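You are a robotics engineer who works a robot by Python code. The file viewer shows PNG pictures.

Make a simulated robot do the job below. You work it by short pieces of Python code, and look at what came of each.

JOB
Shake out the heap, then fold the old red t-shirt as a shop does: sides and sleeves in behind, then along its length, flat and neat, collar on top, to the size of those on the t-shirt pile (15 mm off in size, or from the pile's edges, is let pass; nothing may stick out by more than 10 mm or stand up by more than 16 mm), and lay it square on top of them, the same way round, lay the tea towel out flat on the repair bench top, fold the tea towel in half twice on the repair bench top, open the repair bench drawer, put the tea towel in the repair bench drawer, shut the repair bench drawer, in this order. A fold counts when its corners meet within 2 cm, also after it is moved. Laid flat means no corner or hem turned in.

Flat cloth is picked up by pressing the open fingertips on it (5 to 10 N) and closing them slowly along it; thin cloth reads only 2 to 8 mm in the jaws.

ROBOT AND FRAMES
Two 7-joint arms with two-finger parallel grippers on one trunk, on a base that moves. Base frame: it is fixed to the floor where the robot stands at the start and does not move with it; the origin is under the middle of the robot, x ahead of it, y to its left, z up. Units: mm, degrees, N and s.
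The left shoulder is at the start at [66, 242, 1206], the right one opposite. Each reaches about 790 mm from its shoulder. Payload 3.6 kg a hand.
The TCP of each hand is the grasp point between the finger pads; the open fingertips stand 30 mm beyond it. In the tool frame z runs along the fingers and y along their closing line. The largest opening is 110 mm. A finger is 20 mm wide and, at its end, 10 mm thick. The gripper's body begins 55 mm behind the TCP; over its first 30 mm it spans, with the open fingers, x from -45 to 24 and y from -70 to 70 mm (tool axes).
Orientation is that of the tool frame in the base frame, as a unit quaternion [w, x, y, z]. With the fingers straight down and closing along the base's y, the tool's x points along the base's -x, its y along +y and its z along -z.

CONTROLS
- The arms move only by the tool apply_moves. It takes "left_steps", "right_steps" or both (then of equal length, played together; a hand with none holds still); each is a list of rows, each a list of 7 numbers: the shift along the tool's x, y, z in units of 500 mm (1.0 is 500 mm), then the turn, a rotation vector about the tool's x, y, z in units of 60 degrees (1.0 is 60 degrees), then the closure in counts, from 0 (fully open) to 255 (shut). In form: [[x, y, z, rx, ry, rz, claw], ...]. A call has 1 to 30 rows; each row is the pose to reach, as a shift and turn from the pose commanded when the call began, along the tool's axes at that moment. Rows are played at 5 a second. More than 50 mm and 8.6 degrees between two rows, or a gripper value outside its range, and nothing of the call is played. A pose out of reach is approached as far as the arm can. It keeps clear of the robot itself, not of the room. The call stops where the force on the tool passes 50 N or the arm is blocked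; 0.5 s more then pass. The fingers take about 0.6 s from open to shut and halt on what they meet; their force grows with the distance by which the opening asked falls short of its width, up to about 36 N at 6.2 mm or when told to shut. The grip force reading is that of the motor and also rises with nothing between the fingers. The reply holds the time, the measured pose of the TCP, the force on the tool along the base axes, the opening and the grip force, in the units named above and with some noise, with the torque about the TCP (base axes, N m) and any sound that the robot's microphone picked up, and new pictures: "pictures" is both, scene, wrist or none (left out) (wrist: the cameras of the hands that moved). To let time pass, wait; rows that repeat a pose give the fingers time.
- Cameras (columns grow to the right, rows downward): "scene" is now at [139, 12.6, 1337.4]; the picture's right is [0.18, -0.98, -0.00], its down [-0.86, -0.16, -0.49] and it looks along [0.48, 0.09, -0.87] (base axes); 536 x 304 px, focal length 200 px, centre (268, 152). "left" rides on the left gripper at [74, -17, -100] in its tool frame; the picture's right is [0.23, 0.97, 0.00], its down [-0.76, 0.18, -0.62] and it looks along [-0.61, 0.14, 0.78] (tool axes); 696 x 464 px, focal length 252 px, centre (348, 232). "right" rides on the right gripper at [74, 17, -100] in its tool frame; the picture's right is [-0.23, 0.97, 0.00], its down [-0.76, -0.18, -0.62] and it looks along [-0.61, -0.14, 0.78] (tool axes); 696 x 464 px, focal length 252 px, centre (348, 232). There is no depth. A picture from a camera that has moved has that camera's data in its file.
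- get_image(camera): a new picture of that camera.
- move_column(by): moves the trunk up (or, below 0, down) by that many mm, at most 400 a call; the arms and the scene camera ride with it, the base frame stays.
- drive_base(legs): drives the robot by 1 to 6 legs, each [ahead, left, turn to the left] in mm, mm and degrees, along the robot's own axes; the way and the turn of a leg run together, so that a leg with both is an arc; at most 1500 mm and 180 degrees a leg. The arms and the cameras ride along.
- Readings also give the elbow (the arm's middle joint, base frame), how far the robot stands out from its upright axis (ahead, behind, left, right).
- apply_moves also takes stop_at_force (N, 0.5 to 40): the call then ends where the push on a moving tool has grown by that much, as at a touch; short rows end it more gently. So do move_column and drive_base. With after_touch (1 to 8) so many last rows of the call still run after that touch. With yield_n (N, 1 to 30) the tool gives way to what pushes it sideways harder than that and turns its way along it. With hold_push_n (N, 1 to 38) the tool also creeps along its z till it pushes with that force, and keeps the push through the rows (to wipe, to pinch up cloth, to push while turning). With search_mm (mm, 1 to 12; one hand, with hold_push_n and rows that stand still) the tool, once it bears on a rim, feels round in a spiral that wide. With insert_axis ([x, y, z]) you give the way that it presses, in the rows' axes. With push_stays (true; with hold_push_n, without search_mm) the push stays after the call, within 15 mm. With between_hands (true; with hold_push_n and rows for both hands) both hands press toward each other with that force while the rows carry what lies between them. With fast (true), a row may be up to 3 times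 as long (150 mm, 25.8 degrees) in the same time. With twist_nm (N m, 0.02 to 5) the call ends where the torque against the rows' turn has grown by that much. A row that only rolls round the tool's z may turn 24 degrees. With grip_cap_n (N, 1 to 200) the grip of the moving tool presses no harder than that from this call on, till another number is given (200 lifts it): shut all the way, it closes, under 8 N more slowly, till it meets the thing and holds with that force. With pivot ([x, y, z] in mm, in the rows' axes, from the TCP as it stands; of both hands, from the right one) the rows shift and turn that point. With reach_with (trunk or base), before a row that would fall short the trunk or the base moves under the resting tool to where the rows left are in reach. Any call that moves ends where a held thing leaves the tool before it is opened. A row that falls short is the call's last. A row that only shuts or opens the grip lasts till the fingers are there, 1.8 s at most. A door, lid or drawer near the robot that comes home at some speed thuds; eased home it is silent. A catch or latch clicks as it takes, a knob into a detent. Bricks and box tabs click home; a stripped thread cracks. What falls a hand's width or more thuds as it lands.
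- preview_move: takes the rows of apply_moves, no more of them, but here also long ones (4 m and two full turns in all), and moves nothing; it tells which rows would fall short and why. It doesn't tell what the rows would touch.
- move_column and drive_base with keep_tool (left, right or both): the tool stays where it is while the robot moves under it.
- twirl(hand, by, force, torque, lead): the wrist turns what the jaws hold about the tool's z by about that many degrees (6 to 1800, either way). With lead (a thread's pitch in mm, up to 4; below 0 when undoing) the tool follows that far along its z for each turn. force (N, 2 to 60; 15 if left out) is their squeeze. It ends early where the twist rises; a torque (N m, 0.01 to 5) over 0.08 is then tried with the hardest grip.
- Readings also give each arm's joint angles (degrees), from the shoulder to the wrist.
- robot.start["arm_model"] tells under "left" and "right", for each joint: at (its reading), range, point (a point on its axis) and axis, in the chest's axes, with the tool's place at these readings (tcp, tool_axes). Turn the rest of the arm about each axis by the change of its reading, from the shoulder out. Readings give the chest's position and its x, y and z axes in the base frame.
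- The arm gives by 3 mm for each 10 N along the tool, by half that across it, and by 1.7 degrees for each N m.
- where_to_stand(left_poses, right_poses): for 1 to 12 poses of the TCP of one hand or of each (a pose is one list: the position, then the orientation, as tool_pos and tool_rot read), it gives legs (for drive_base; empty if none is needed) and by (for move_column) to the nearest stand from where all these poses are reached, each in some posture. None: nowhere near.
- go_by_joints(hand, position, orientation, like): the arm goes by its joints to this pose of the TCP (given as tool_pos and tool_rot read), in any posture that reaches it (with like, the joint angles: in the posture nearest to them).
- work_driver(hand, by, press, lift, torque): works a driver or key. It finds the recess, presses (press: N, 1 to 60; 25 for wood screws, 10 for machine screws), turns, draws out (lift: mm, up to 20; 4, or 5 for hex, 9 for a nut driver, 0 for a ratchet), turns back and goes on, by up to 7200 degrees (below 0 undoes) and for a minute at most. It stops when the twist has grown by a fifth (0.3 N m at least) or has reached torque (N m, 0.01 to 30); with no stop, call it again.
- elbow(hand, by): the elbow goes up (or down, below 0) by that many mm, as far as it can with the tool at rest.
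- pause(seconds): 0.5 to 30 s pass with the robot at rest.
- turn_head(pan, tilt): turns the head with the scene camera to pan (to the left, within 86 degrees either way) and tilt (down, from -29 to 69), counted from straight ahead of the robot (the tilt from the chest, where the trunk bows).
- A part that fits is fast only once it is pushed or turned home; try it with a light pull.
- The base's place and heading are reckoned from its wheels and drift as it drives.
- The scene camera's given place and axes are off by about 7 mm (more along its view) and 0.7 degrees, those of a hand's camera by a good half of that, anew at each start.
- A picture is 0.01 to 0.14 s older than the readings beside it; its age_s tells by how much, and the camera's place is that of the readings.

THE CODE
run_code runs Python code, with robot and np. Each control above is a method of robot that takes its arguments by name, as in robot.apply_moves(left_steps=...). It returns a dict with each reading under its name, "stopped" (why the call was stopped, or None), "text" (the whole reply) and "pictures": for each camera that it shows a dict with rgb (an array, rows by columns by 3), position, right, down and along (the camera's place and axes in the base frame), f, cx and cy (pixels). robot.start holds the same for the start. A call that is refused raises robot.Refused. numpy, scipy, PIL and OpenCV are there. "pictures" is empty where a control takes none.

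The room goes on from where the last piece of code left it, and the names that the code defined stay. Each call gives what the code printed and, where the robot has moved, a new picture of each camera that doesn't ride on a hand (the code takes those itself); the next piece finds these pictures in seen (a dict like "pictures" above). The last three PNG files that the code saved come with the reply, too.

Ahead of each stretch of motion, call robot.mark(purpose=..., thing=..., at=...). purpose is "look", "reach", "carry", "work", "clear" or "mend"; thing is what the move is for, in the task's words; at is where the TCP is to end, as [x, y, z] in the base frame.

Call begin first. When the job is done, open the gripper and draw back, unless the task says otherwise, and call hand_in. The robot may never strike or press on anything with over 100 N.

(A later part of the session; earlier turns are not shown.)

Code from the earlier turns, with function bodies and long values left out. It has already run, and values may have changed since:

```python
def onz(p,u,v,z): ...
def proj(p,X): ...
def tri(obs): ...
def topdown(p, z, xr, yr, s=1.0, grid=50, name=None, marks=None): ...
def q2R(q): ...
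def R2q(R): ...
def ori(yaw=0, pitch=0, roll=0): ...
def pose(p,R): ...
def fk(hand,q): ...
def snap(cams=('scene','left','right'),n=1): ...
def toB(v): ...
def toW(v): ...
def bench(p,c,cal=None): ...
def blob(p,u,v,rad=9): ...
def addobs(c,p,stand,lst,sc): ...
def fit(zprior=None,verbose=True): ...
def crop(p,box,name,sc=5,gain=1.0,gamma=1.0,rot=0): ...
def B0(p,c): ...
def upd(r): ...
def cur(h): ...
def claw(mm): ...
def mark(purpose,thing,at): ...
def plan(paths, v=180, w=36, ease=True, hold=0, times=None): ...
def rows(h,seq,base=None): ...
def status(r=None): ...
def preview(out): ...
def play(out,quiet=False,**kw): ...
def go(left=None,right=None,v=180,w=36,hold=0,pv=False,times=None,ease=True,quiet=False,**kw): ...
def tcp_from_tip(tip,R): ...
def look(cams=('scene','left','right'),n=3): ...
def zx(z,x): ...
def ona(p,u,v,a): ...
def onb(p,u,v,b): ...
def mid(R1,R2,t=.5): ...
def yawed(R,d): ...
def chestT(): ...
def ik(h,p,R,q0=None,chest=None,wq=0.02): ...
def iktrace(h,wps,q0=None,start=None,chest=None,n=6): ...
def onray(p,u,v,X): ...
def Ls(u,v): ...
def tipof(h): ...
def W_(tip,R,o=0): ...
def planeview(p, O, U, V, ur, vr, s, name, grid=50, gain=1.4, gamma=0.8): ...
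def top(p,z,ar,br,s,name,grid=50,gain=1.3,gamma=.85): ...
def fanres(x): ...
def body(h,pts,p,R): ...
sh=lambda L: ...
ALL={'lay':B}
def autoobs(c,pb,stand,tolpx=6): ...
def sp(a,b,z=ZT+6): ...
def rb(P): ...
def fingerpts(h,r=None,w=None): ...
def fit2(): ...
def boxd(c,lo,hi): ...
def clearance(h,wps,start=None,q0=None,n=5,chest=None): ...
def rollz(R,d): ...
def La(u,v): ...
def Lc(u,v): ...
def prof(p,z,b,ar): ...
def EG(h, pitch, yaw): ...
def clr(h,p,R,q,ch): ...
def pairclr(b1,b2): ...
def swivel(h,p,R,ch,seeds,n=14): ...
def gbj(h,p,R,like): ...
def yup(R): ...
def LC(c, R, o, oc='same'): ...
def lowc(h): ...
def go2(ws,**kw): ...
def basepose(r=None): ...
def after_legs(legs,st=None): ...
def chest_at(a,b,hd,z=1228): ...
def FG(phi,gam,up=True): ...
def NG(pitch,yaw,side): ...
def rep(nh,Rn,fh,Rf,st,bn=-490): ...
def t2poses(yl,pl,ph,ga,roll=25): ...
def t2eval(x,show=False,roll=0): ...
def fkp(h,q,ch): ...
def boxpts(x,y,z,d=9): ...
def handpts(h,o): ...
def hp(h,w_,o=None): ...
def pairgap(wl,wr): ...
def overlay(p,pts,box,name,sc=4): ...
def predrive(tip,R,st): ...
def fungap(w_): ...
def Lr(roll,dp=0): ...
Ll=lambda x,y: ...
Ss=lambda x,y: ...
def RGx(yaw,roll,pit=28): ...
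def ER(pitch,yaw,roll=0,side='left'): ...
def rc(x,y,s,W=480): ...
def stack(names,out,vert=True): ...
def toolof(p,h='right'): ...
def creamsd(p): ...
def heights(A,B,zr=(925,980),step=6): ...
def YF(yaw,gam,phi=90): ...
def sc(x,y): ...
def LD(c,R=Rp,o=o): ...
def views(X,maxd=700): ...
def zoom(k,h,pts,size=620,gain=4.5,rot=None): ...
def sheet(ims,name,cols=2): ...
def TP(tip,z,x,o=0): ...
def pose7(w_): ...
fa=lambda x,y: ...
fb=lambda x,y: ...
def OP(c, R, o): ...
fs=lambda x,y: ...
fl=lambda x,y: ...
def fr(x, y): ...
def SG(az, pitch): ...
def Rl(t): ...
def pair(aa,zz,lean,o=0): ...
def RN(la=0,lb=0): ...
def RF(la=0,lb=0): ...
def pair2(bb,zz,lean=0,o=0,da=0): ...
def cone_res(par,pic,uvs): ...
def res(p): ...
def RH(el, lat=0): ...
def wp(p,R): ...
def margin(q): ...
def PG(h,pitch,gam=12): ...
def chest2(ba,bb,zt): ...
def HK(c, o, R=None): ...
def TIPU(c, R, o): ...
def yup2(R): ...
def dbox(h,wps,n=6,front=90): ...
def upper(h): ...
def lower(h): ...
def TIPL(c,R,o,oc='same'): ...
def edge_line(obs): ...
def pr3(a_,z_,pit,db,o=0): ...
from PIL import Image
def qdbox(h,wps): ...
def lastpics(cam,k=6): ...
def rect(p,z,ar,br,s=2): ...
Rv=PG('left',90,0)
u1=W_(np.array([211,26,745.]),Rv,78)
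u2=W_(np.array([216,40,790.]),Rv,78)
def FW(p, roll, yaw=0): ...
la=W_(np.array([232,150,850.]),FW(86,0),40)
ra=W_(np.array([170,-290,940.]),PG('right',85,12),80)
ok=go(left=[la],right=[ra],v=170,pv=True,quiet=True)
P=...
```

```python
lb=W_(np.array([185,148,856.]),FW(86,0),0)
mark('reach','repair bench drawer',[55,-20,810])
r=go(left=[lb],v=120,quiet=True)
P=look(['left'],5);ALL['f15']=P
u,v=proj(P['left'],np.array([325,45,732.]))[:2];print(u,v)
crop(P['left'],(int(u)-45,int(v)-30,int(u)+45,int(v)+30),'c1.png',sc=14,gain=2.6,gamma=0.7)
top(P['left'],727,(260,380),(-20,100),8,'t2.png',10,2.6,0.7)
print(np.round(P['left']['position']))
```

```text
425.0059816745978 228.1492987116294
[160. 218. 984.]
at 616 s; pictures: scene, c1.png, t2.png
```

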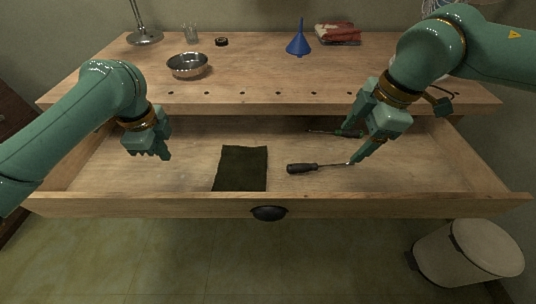

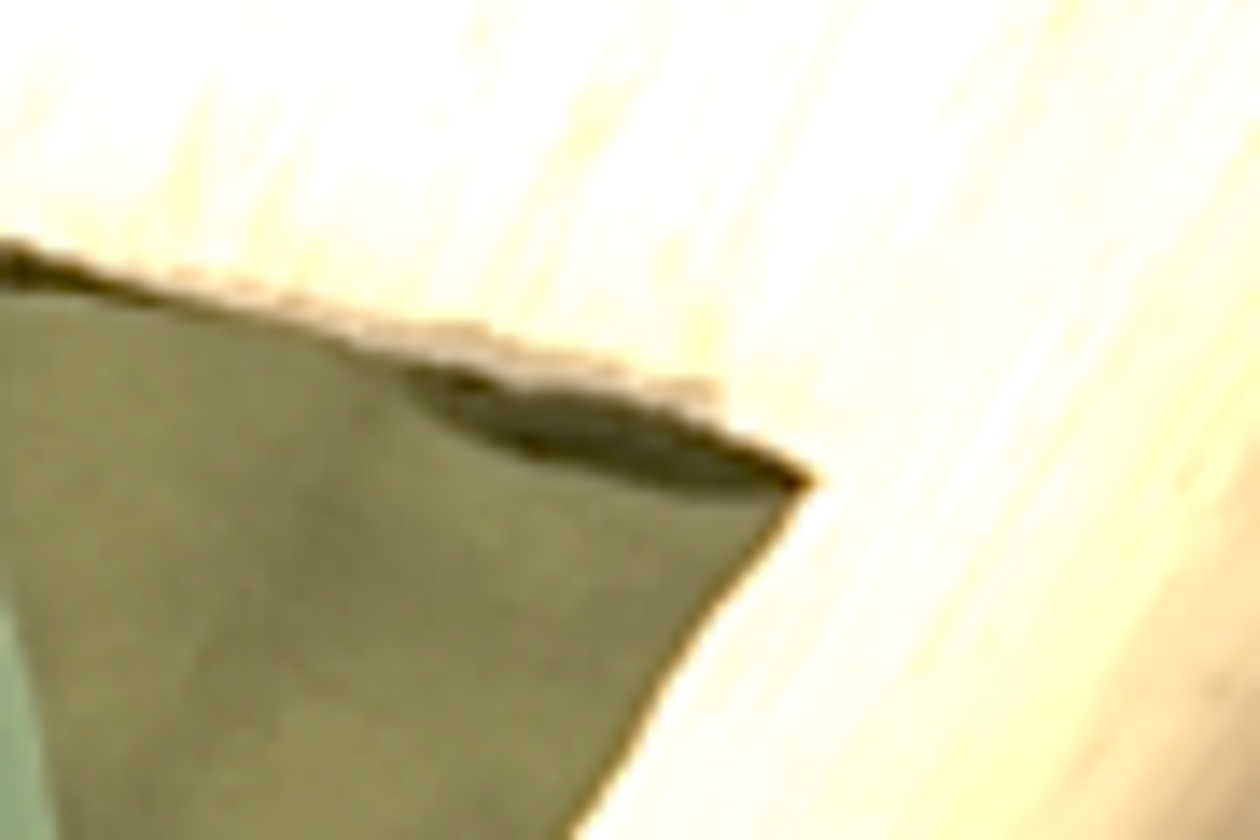

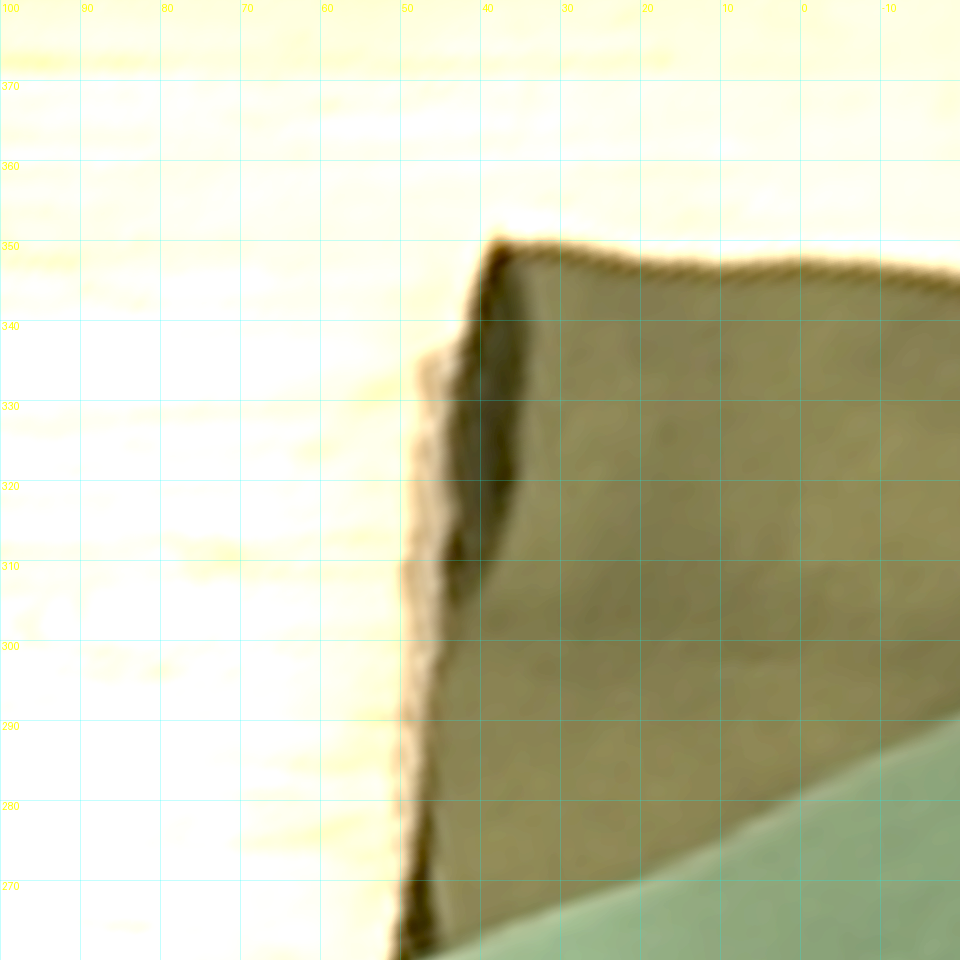

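```python
def E(a,p,b=-15,z=783.,roll=90):
    R=FW(p,roll);x=R.as_matrix()[:,0]
    return W_(np.array([a,b,z])-10*x,R,0)
appr=[W_(np.array([115,70,868.]),FW(86,45),0),W_(np.array([60,-8,853.]),FW(82,85),0),E(70,74,z=800.),E(80,71)]
push=[E(100,68),E(200,52),E(320,32),E(400,21),E(432,19)]
dbox('left',appr+push+[E(462,18)])
ok=go(left=appr,v=150,pv=True,quiet=True);print(ok['text'][:300])
ok=go(left=appr+push+[E(462,18)],v=240,w=40,pv=True,quiet=True);print(ok['text'][:300])
```

```text
left [113.  70. 898.] [  67.   41.  -52.  122.  129. -147.   -9.] 0.0 elb [-26. 307. 979.] drawer front 37
left [ 56.  -8. 883.] [  66.   30.  -61.  132.  129. -157.  -23.] 0.0 elb [ -5. 253. 951.] drawer front 30
left [ 52. -15. 826.] [  45.   25.  -55.  133.  106. -164.  -36.] 0.0 elb [-70. 230. 871.] drawer front 18
left [ 61. -15. 808.] [  34.   20.  -48.  132.   88. -160.  -52.] 0.0 elb [-112.  206.  837.] drawer front 9
left [ 79. -15. 807.] [  34.   20.  -47.  130.   77. -151.  -63.] 0.0 elb [-112.  204.  836.] drawer front -10
left [174. -15. 800.] [  44.   25.  -55.  118.   45. -113.  -84.] 0.0 elb [-75. 229. 866.] drawer front -14
left [289. -15. 790.] [ 53.  24. -64.  95.  15. -78. -89.] 0.0 elb [-40. 221. 891.] drawer front -5
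left [368. -15. 784.] [ 59.  17. -68.  73.  -4. -58. -84.] 0.0 elb [-11. 186. 906.] drawer front -7
left [400. -15. 783.] [ 62.  13. -69.  61.  -9. -50. -81.] 0.0 elb [  4. 163. 917.] drawer front -6
left [430. -15. 783.] [ 66.   8. -70.  47. -15. -42. -79.] 0.0 elb [ 18. 134. 931.] drawer front 1
rows 15
PREVIEW every row is in reach
every row is in reach
rows 25
PREVIEW every row is in reach
every row is in reach
at 616 s; pictures: scene
```

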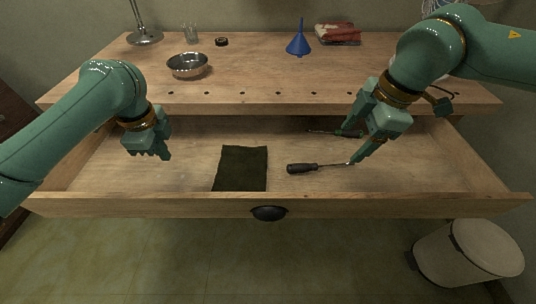

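```python
for b_ in (25,50):
    appr=[W_(np.array([120,b_+55,866.]),FW(86,45),0),W_(np.array([68,b_+5,850.]),FW(83,85),0),E(76,77,b_,z=805.),E(82,73,b_,z=790.)]
    push=[E(105,69,b_,790.),E(200,52,b_,788.),E(320,32,b_,785.),E(400,21,b_),E(432,19,b_)]
    print(b_);dbox('left',appr+push[:2])
```

```text
25
left [118.  80. 896.] [  66.   42.  -50.  121.  128. -147.  -12.] 0.0 elb [-31. 311. 976.] drawer front 36
left [ 64.  30. 880.] [  61.   36.  -54.  132.  129. -157.  -30.] 0.0 elb [-29. 282. 945.] drawer front 25
left [ 60.  25. 832.] [  42.   30.  -47.  134.  112. -164.  -41.] 0.0 elb [-83. 257. 876.] drawer front 12
left [ 64.  25. 816.] [  32.   24.  -40.  134.   97. -164.  -53.] 0.0 elb [-123.  230.  841.] drawer front 7
left [ 85.  25. 814.] [  29.   20.  -35.  132.   80. -155.  -70.] 0.0 elb [-135.  209.  828.] drawer front -14
left [174.  25. 805.] [  36.   27.  -44.  121.   45. -112.  -94.] 0.0 elb [-107.  242.  854.] drawer front -14
50
left [118. 105. 896.] [  63.   45.  -46.  121.  128. -147.  -16.] 0.0 elb [-46. 326. 976.] drawer front 36
left [ 64.  55. 880.] [  58.   40.  -49.  134.  129. -156.  -35.] 0.0 elb [-46. 301. 944.] drawer front 25
left [ 60.  50. 832.] [  38.   32.  -40.  136.  111. -164.  -46.] 0.0 elb [-103.  270.  872.] drawer front 12
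left [ 64.  50. 816.] [  27.   25.  -32.  136.   96. -164.  -60.] 0.0 elb [-144.  234.  834.] drawer front 7
left [ 85.  50. 814.] [  25.   20.  -29.  134.   79. -154.  -77.] 0.0 elb [-153.  213.  824.] drawer front -14
left [174.  50. 805.] [  31.   27.  -37.  122.   44. -110. -101.] 0.0 elb [-127.  246.  846.] drawer front -14
at 616 s; pictures: none, as the robot has not moved
```

```python
b_=-20
appr=[W_(np.array([122,50,866.]),FW(84,45),0),W_(np.array([68,b_+5,848.]),FW(74,82),0),E(76,64,b_,z=805.),E(83,60,b_,z=788.)]
push=[E(105,57,b_,787.),E(200,46,b_,786.),E(320,30,b_,784.),E(400,21,b_),E(432,19,b_)]
dbox('left',appr+push+[E(462,18,b_)])
ok=go(left=appr+push+[E(462,18,b_)],v=240,w=40,pv=True,quiet=True);print(ok['text'][:300])
```

```text
left [119.  50. 896.] [  68.   38.  -53.  121.  125. -147.   -7.] 0.0 elb [-16. 291. 974.] drawer front 36
left [ 60. -15. 877.] [  63.   29.  -62.  135.  119. -158.  -19.] 0.0 elb [-11. 247. 938.] drawer front 24
left [ 54. -20. 828.] [  40.   24.  -57.  137.   84. -157.  -46.] 0.0 elb [-89. 225. 856.] drawer front 13
left [ 59. -20. 809.] [  40.   27.  -62.  136.   65. -142.  -57.] 0.0 elb [-97. 238. 857.] drawer front 8
left [ 80. -20. 807.] [  42.   28.  -63.  133.   59. -134.  -62.] 0.0 elb [-88. 244. 865.] drawer front -14
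left [172. -20. 801.] [  51.   30.  -68.  119.   40. -108.  -75.] 0.0 elb [-55. 250. 893.] drawer front -14
left [289. -20. 790.] [ 60.  26. -75.  95.  16. -79. -79.] 0.0 elb [-20. 229. 914.] drawer front -13
left [368. -20. 784.] [ 65.  18. -78.  72.  -0. -61. -75.] 0.0 elb [  5. 189. 927.] drawer front 0
left [400. -20. 783.] [ 67.  13. -79.  60.  -5. -53. -73.] 0.0 elb [ 17. 165. 935.] drawer front 2
left [430. -20. 783.] [ 70.   8. -81.  47. -10. -44. -71.] 0.0 elb [ 28. 134. 946.] drawer front 9
rows 25
PREVIEW every row is in reach
every row is in reach
at 616 s; pictures: scene
```

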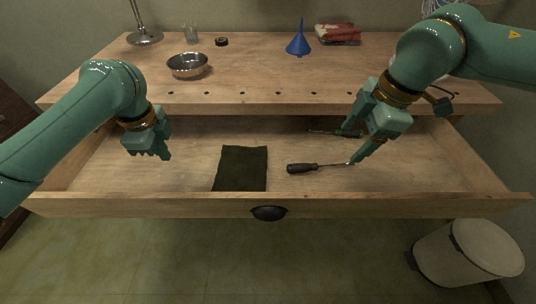

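```python
mark('reach','repair bench drawer',appr[-1][0])
r=go(left=appr,v=150)
P=look(['left','scene'],3);ALL['g1']=P
im=np.clip(P['left']['rgb'].astype(float)/255,0,1)**0.8*255
Image.fromarray(im.astype(np.uint8)).save('c1.png')
for uv in [(348,150),(348,200)]: pass
top(P['left'],828,(40,200),(-160,120),3,'t1.png',20,1.0,1.0)
```

```text
left [ 59.  -18.8 807.9] z [ 0.5   0.   -0.86] x [ 0.86 -0.01  0.5 ] F [-0.8  0.4  0. ] w 0.0 g 25.8 elb [-45. 264. 913.] q [  56.   33.  -78.  136.   69. -133.  -47.]
right [ 167.4 -296.7  969.1] z [ 0.09  0.21 -0.97] x [ 0.02 -0.98 -0.21] F [ 0.2  0.5 -0.2] w 80.9 g 0.1 elb [  -9. -578. 1146.] q [ 112.   48.  -94.  111. -110.   93.  124.]
stopped: None clock 619.0 chest [-257. -123. 1114.] []
at 619 s; pictures: scene, c1.png, t1.png
```

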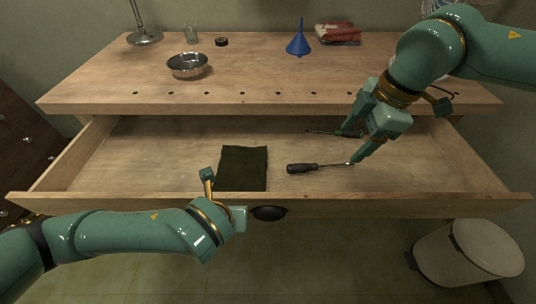

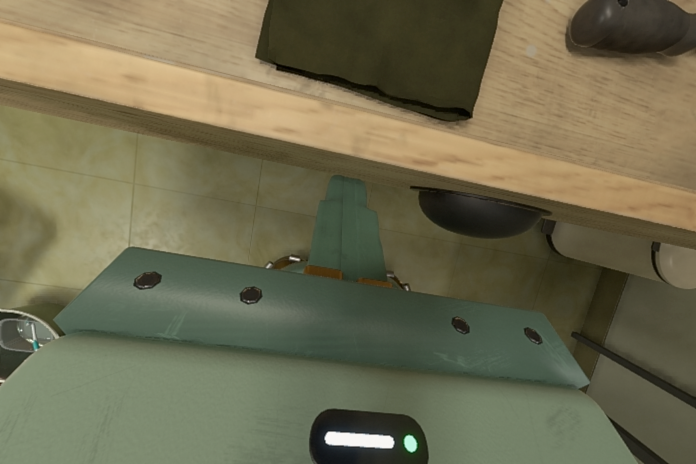

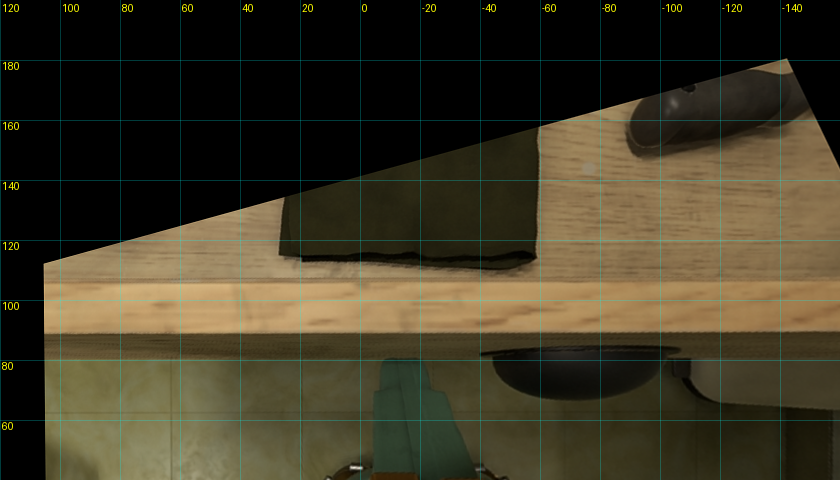

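```python
P=look(['left'],6);ALL['g2']=P
top(P['left'],727,(125,185),(0,80),12,'t1.png',10,3.0,0.7)
crop(P['left'],(240,30,320,90),'c1.png',sc=14,gain=3.2,gamma=0.7)
print(np.round(P['left']['position']))
```

```text
[ 73.  -4. 930.]
at 619 s; pictures: t1.png, c1.png
```

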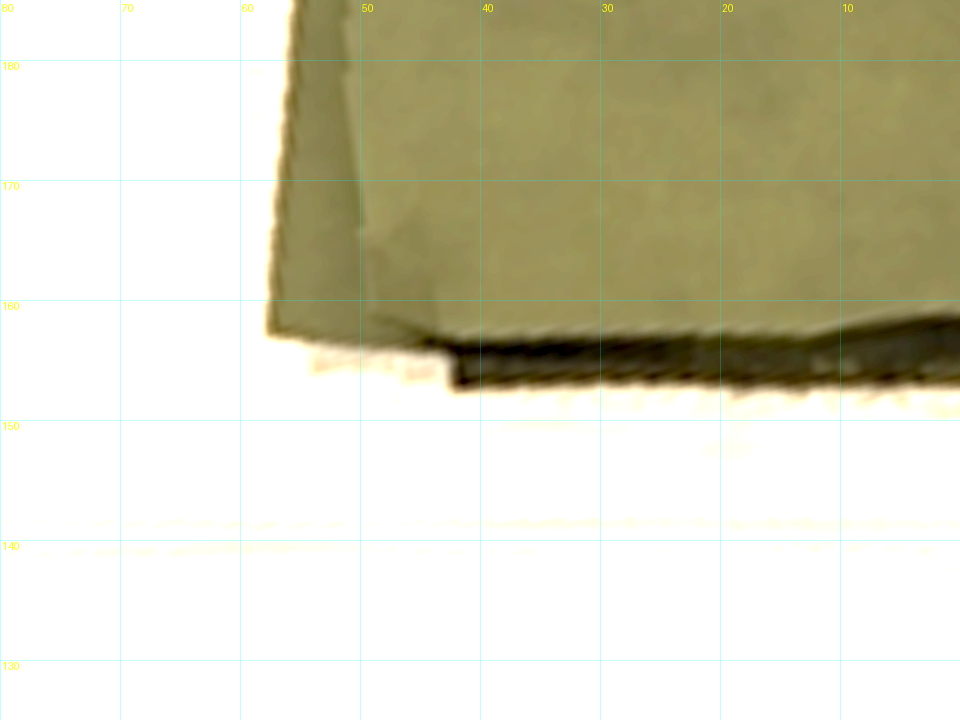

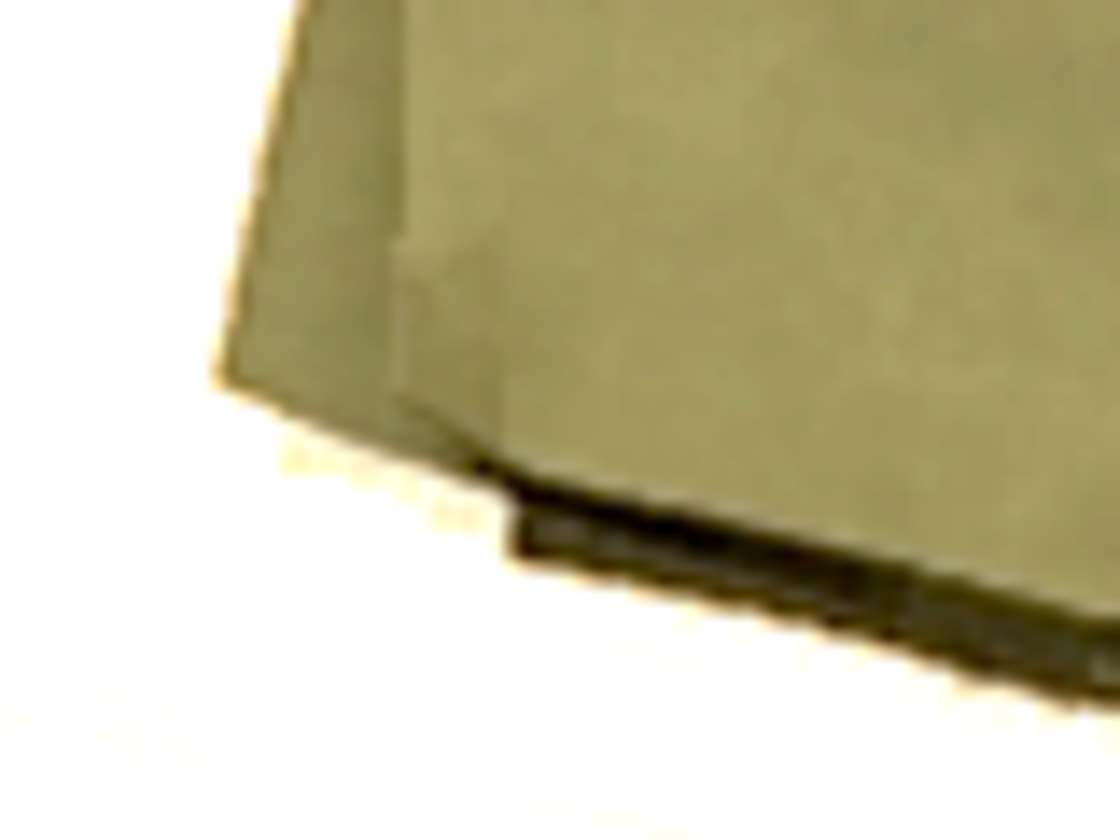

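```python
mark('work','repair bench drawer',E(453,18,b_)[0])
r=go(left=push,v=110)
print(r['text'][:700])
```

```text
left [399.6 -19.1 783.3] z [ 0.95  0.   -0.33] x [0.33 0.   0.95] F [-4.5  1.4 -1. ] w 0.0 g 25.2 elb [ 25. 168. 950.] q [ 71.  14. -87.  61.  -2. -55. -67.]
right [ 167.2 -296.8  969.2] z [ 0.09  0.21 -0.97] x [ 0.02 -0.98 -0.21] F [-0.   0.5 -0.4] w 80.9 g 0.1 elb [  -9. -578. 1146.] q [ 112.   48.  -94.  111. -110.   93.  124.]
stopped: None clock 622.6 chest [-257. -124. 1114.] []
clock: 622.6
left_tool_pos: [398.7, 33.2, 783.3]
left_tool_rot: [-0.038, 0.812, 0.054, 0.579]
left_force: [-4.6, 0.8, -1.0]
left_wrist_torque: [-0.03, -0.04, -0.01]
left_gripper_width: 0.0
left_gripper_force: 25.2
left_joint angles: [71.4, 14.2, -87.3, 60.8, -1.5, -54.8, -67.1]
left_elbow: [3.1, 169.9, 950.1]
right_tool_pos: [204.5, -272.4, 969.2]
right_tool_rot: [-0.104, 0.749, -0.652, -0.05]
right_force: [-0.1, 0.5, -0.4]
right_wrist_torque: [-0.05, -0.01, 0.0]
right_gripper_width: 80.9
right_gripper_force: 0.1
right_joint angles: [112.3, 48.5, -93.7, 110.7, -109.6, 93.0, 124.0]
right_elbow: [66.1, -574.2, 1146.0]
left joints allow a turn about the tool's z of: [140.0, -240.0]
trunk travel
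at 623 s; pictures: scene
```

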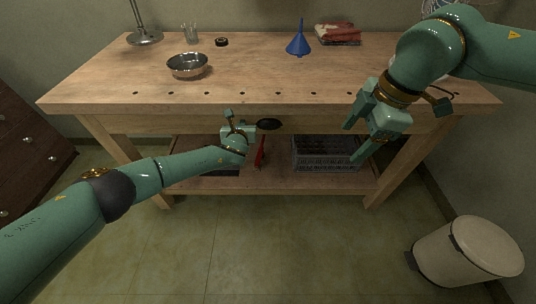

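```python
r=go(left=[E(468,18,b_)],v=20,ease=False,stop_at_force=9)
print([l for l in r['text'].split('\n') if 'sound' in l.lower() or 'heard' in l.lower()])
pc,Rc=cur('left')[:2];print('edge',(tipof('left')+10*Rc.as_matrix()[:,0]).round(1))
P=look(['left','scene'],3);ALL['g3']=P
im=np.clip(P['left']['rgb'].astype(float)/255,0,1)**0.8*255
Image.fromarray(im.astype(np.uint8)).save('c1.png')
crop(P['scene'],(60,85,480,165),'c2.png',sc=3,gain=1.5,gamma=0.8)
```

```text
left [418.5 -20.1 782.3] z [ 0.95  0.   -0.32] x [0.32 0.   0.95] F [-5.1  0.9  0. ] w 0.0 g 25.5 elb [ 31. 148. 954.] q [ 72.  10. -88.  52.  -4. -50. -67.]
right [ 167.3 -296.7  969.1] z [ 0.09  0.21 -0.97] x [ 0.02 -0.98 -0.21] F [-0.2  0.5 -0.3] w 80.9 g 0.1 elb [  -9. -578. 1146.] q [ 112.   48.  -94.  111. -110.   93.  124.]
stopped: stopped in row 8 (left hand): the force on the tool changed by as much as was asked; the commanded pose now lies on the row's line, as far along as the tool got clock 624.6 chest [-257. -123. 1114.] ['heard: click']
['heard: click']
edge [450.1 -20.  782.2]
at 625 s; pictures: scene, c1.png, c2.png
```

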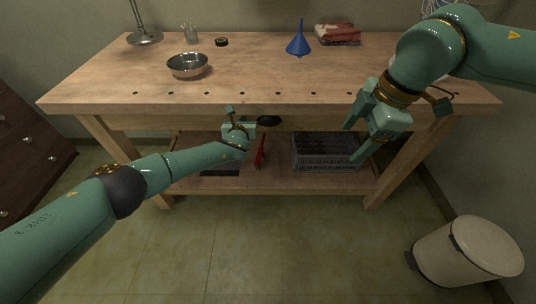

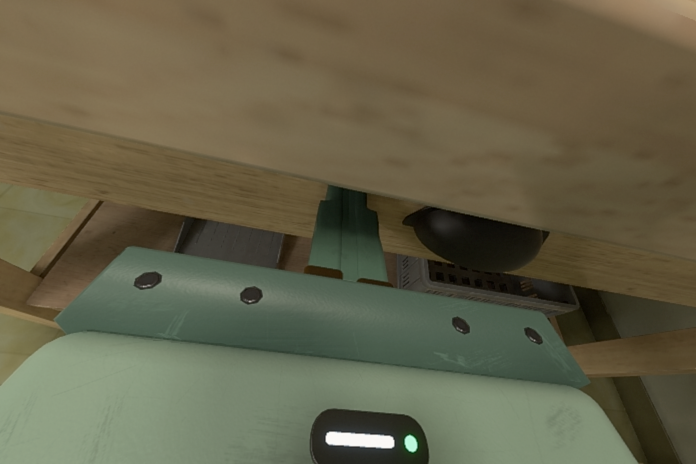

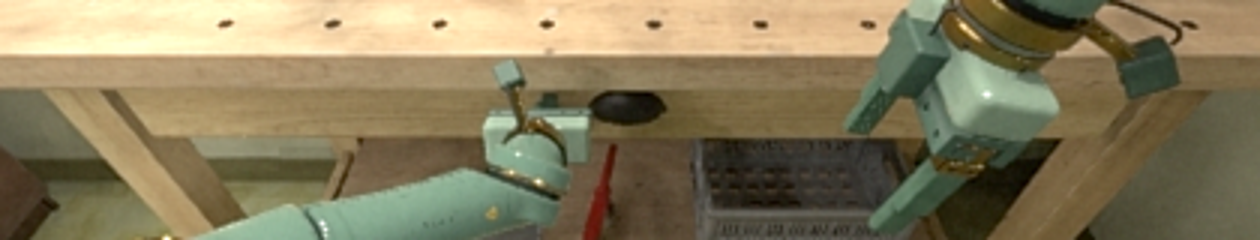

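```python
r=go(left=[E(460,18.4,b_)],v=10,ease=False,stop_at_force=12)
pc,Rc=cur('left')[:2];print('edge',(tipof('left')+10*Rc.as_matrix()[:,0]).round(1))
print(r['text'][-500:])
```

```text
left [418.6 -20.6 781.7] z [ 0.95  0.   -0.32] x [0.32 0.   0.95] F [-6.8  1.6 -0.2] w 0.0 g 25.0 elb [ 31. 147. 954.] q [ 72.  10. -88.  52.  -4. -49. -67.]
right [ 166.9 -296.5  969.5] z [ 0.09  0.21 -0.97] x [ 0.02 -0.98 -0.21] F [-0.3  0.6 -0.3] w 80.9 g 0.0 elb [  -9. -578. 1146.] q [ 112.   48.  -94.  111. -110.   93.  124.]
stopped: stopped in row 4 (left hand): the force on the tool changed by as much as was asked; the commanded pose now lies on the row's line, as far along as the tool got clock 625.9 chest [-257. -123. 1114.] []
edge [450.2 -20.5 781.6]
llow a turn about the tool's z of: [140.0, -260.0]
trunk travel left (down, up): [-228.0, 536.0]
robot x, y, heading: [-316.7, -168.6, 7.8]
stands out: [790.0, 300.0, 340.0, 520.0]
chest position: [-238.5, -155.9, 1114.2]
chest axes: [[0.9663, 0.1335, -0.2202], [-0.1369, 0.9906, 0.0], [0.2181, 0.0302, 0.9755]]
head pan, tilt: [0.0, 50.0]
stopped in row 4 (left hand): the force on the tool changed by as much as was asked; the commanded pose now lies on the row's line, as far along as the tool got
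at 626 s; pictures: scene
```

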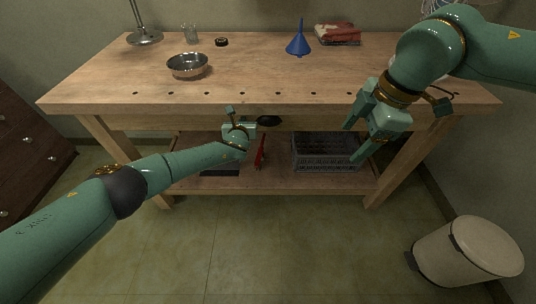

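```python
w1=W_(np.array([400,-15,783.]),FW(20,90),10);w2=W_(np.array([230,70,835.]),FW(32,90),100)
ok=go(left=[w1,w2],v=190,pv=True,quiet=True)
if 'every row is in reach' in ok['text']:
    mark('clear','repair bench drawer',w2[0])
    r=go(left=[w1,w2],v=190)
P=look(['left','scene'],3);ALL['g4']=P
im=np.clip(P['left']['rgb'].astype(float)/255,0,1)**0.8*255
Image.fromarray(im.astype(np.uint8)).save('c1.png')
crop(P['scene'],(20,0,520,220),'c2.png',sc=3,gain=1.3,gamma=0.8)
```

```text
rows 7
PREVIEW every row is in reach
left [205.2  71.6 851.3] z [ 0.85 -0.01 -0.53] x [ 0.53 -0.    0.85] F [-1.1  0.4 -0.2] w 100.0 g 0.1 elb [-65. 340. 975.] q [ 64.  50. -79. 126.  27. -89. -72.]
right [ 167.2 -296.6  969.1] z [ 0.09  0.21 -0.97] x [ 0.02 -0.98 -0.21] F [-0.2  0.8 -0.2] w 80.9 g 0.0 elb [  -9. -578. 1146.] q [ 112.   49.  -94.  111. -110.   93.  124.]
stopped: None clock 627.7 chest [-257. -123. 1114.] []
at 628 s; pictures: scene, c1.png, c2.png
```

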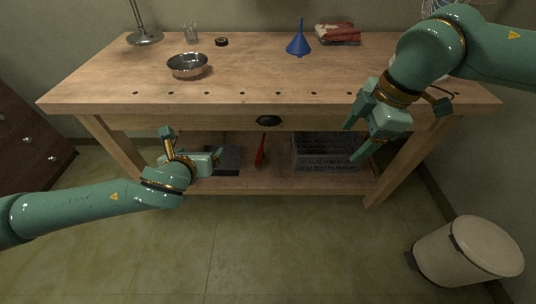

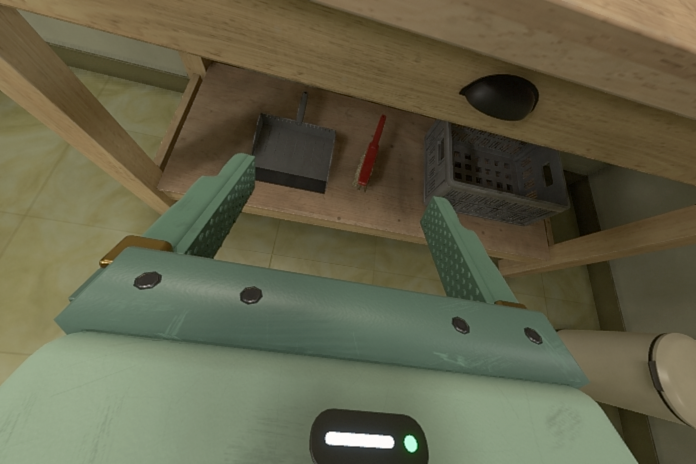

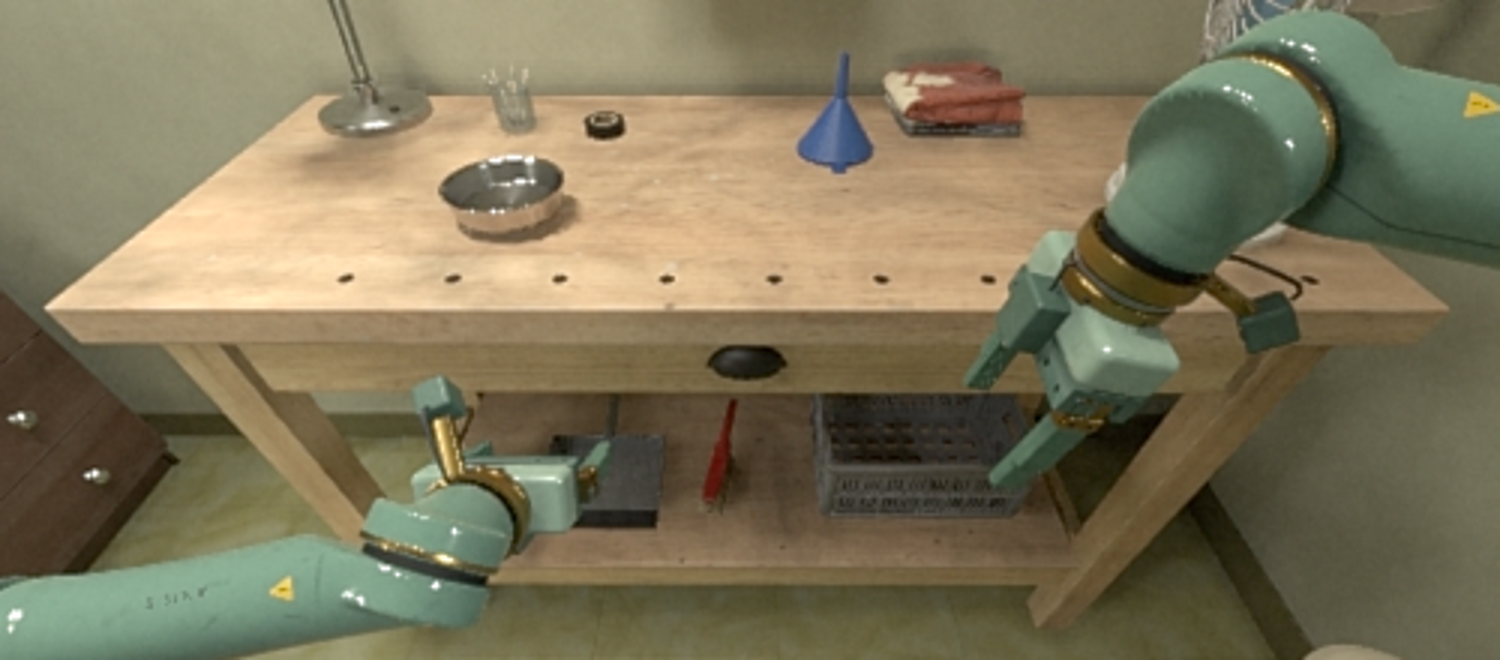

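```python
P=look(['scene'],12);ALL['g5']=P
crop(P['scene'],(300,10,375,55),'c1.png',sc=16,gain=1.4,gamma=0.8)
s0=robot.start['pictures']['scene']['rgb']
Image.fromarray(np.clip((s0/255.)**0.8*255*1.2,0,255).astype(np.uint8)).resize((1340,760),Image.LANCZOS).save('c2.png')
status()
```

```text
left [205.2  71.6 851.3] z [ 0.85 -0.01 -0.53] x [ 0.53 -0.    0.85] F [-1.1  0.4 -0.2] w 100.0 g 0.1 elb [-65. 340. 975.] q [ 64.  50. -79. 126.  27. -89. -72.]
right [ 167.2 -296.6  969.1] z [ 0.09  0.21 -0.97] x [ 0.02 -0.98 -0.21] F [-0.2  0.8 -0.2] w 80.9 g 0.0 elb [  -9. -578. 1146.] q [ 112.   49.  -94.  111. -110.   93.  124.]
stopped: None clock 627.7 chest [-257. -123. 1114.] []
at 628 s; pictures: c1.png, c2.png
```

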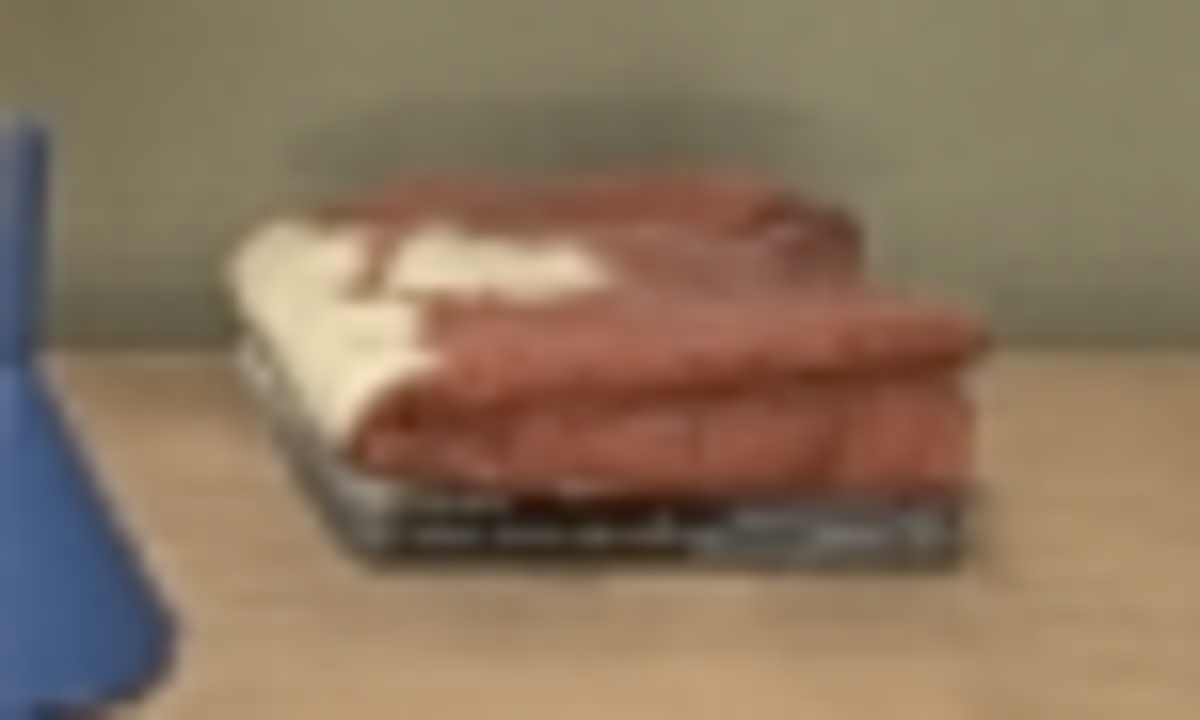

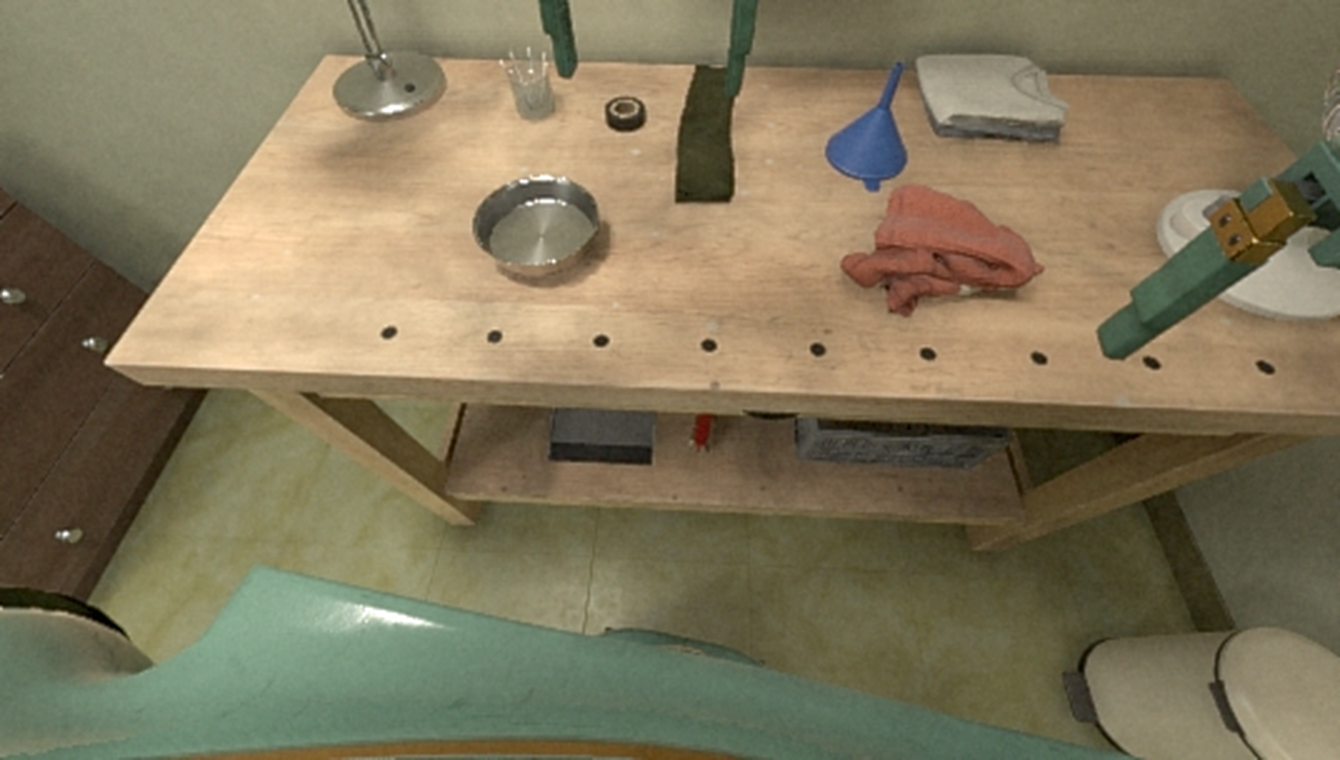

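Request:
hand_in()

```text
Handed in.
```

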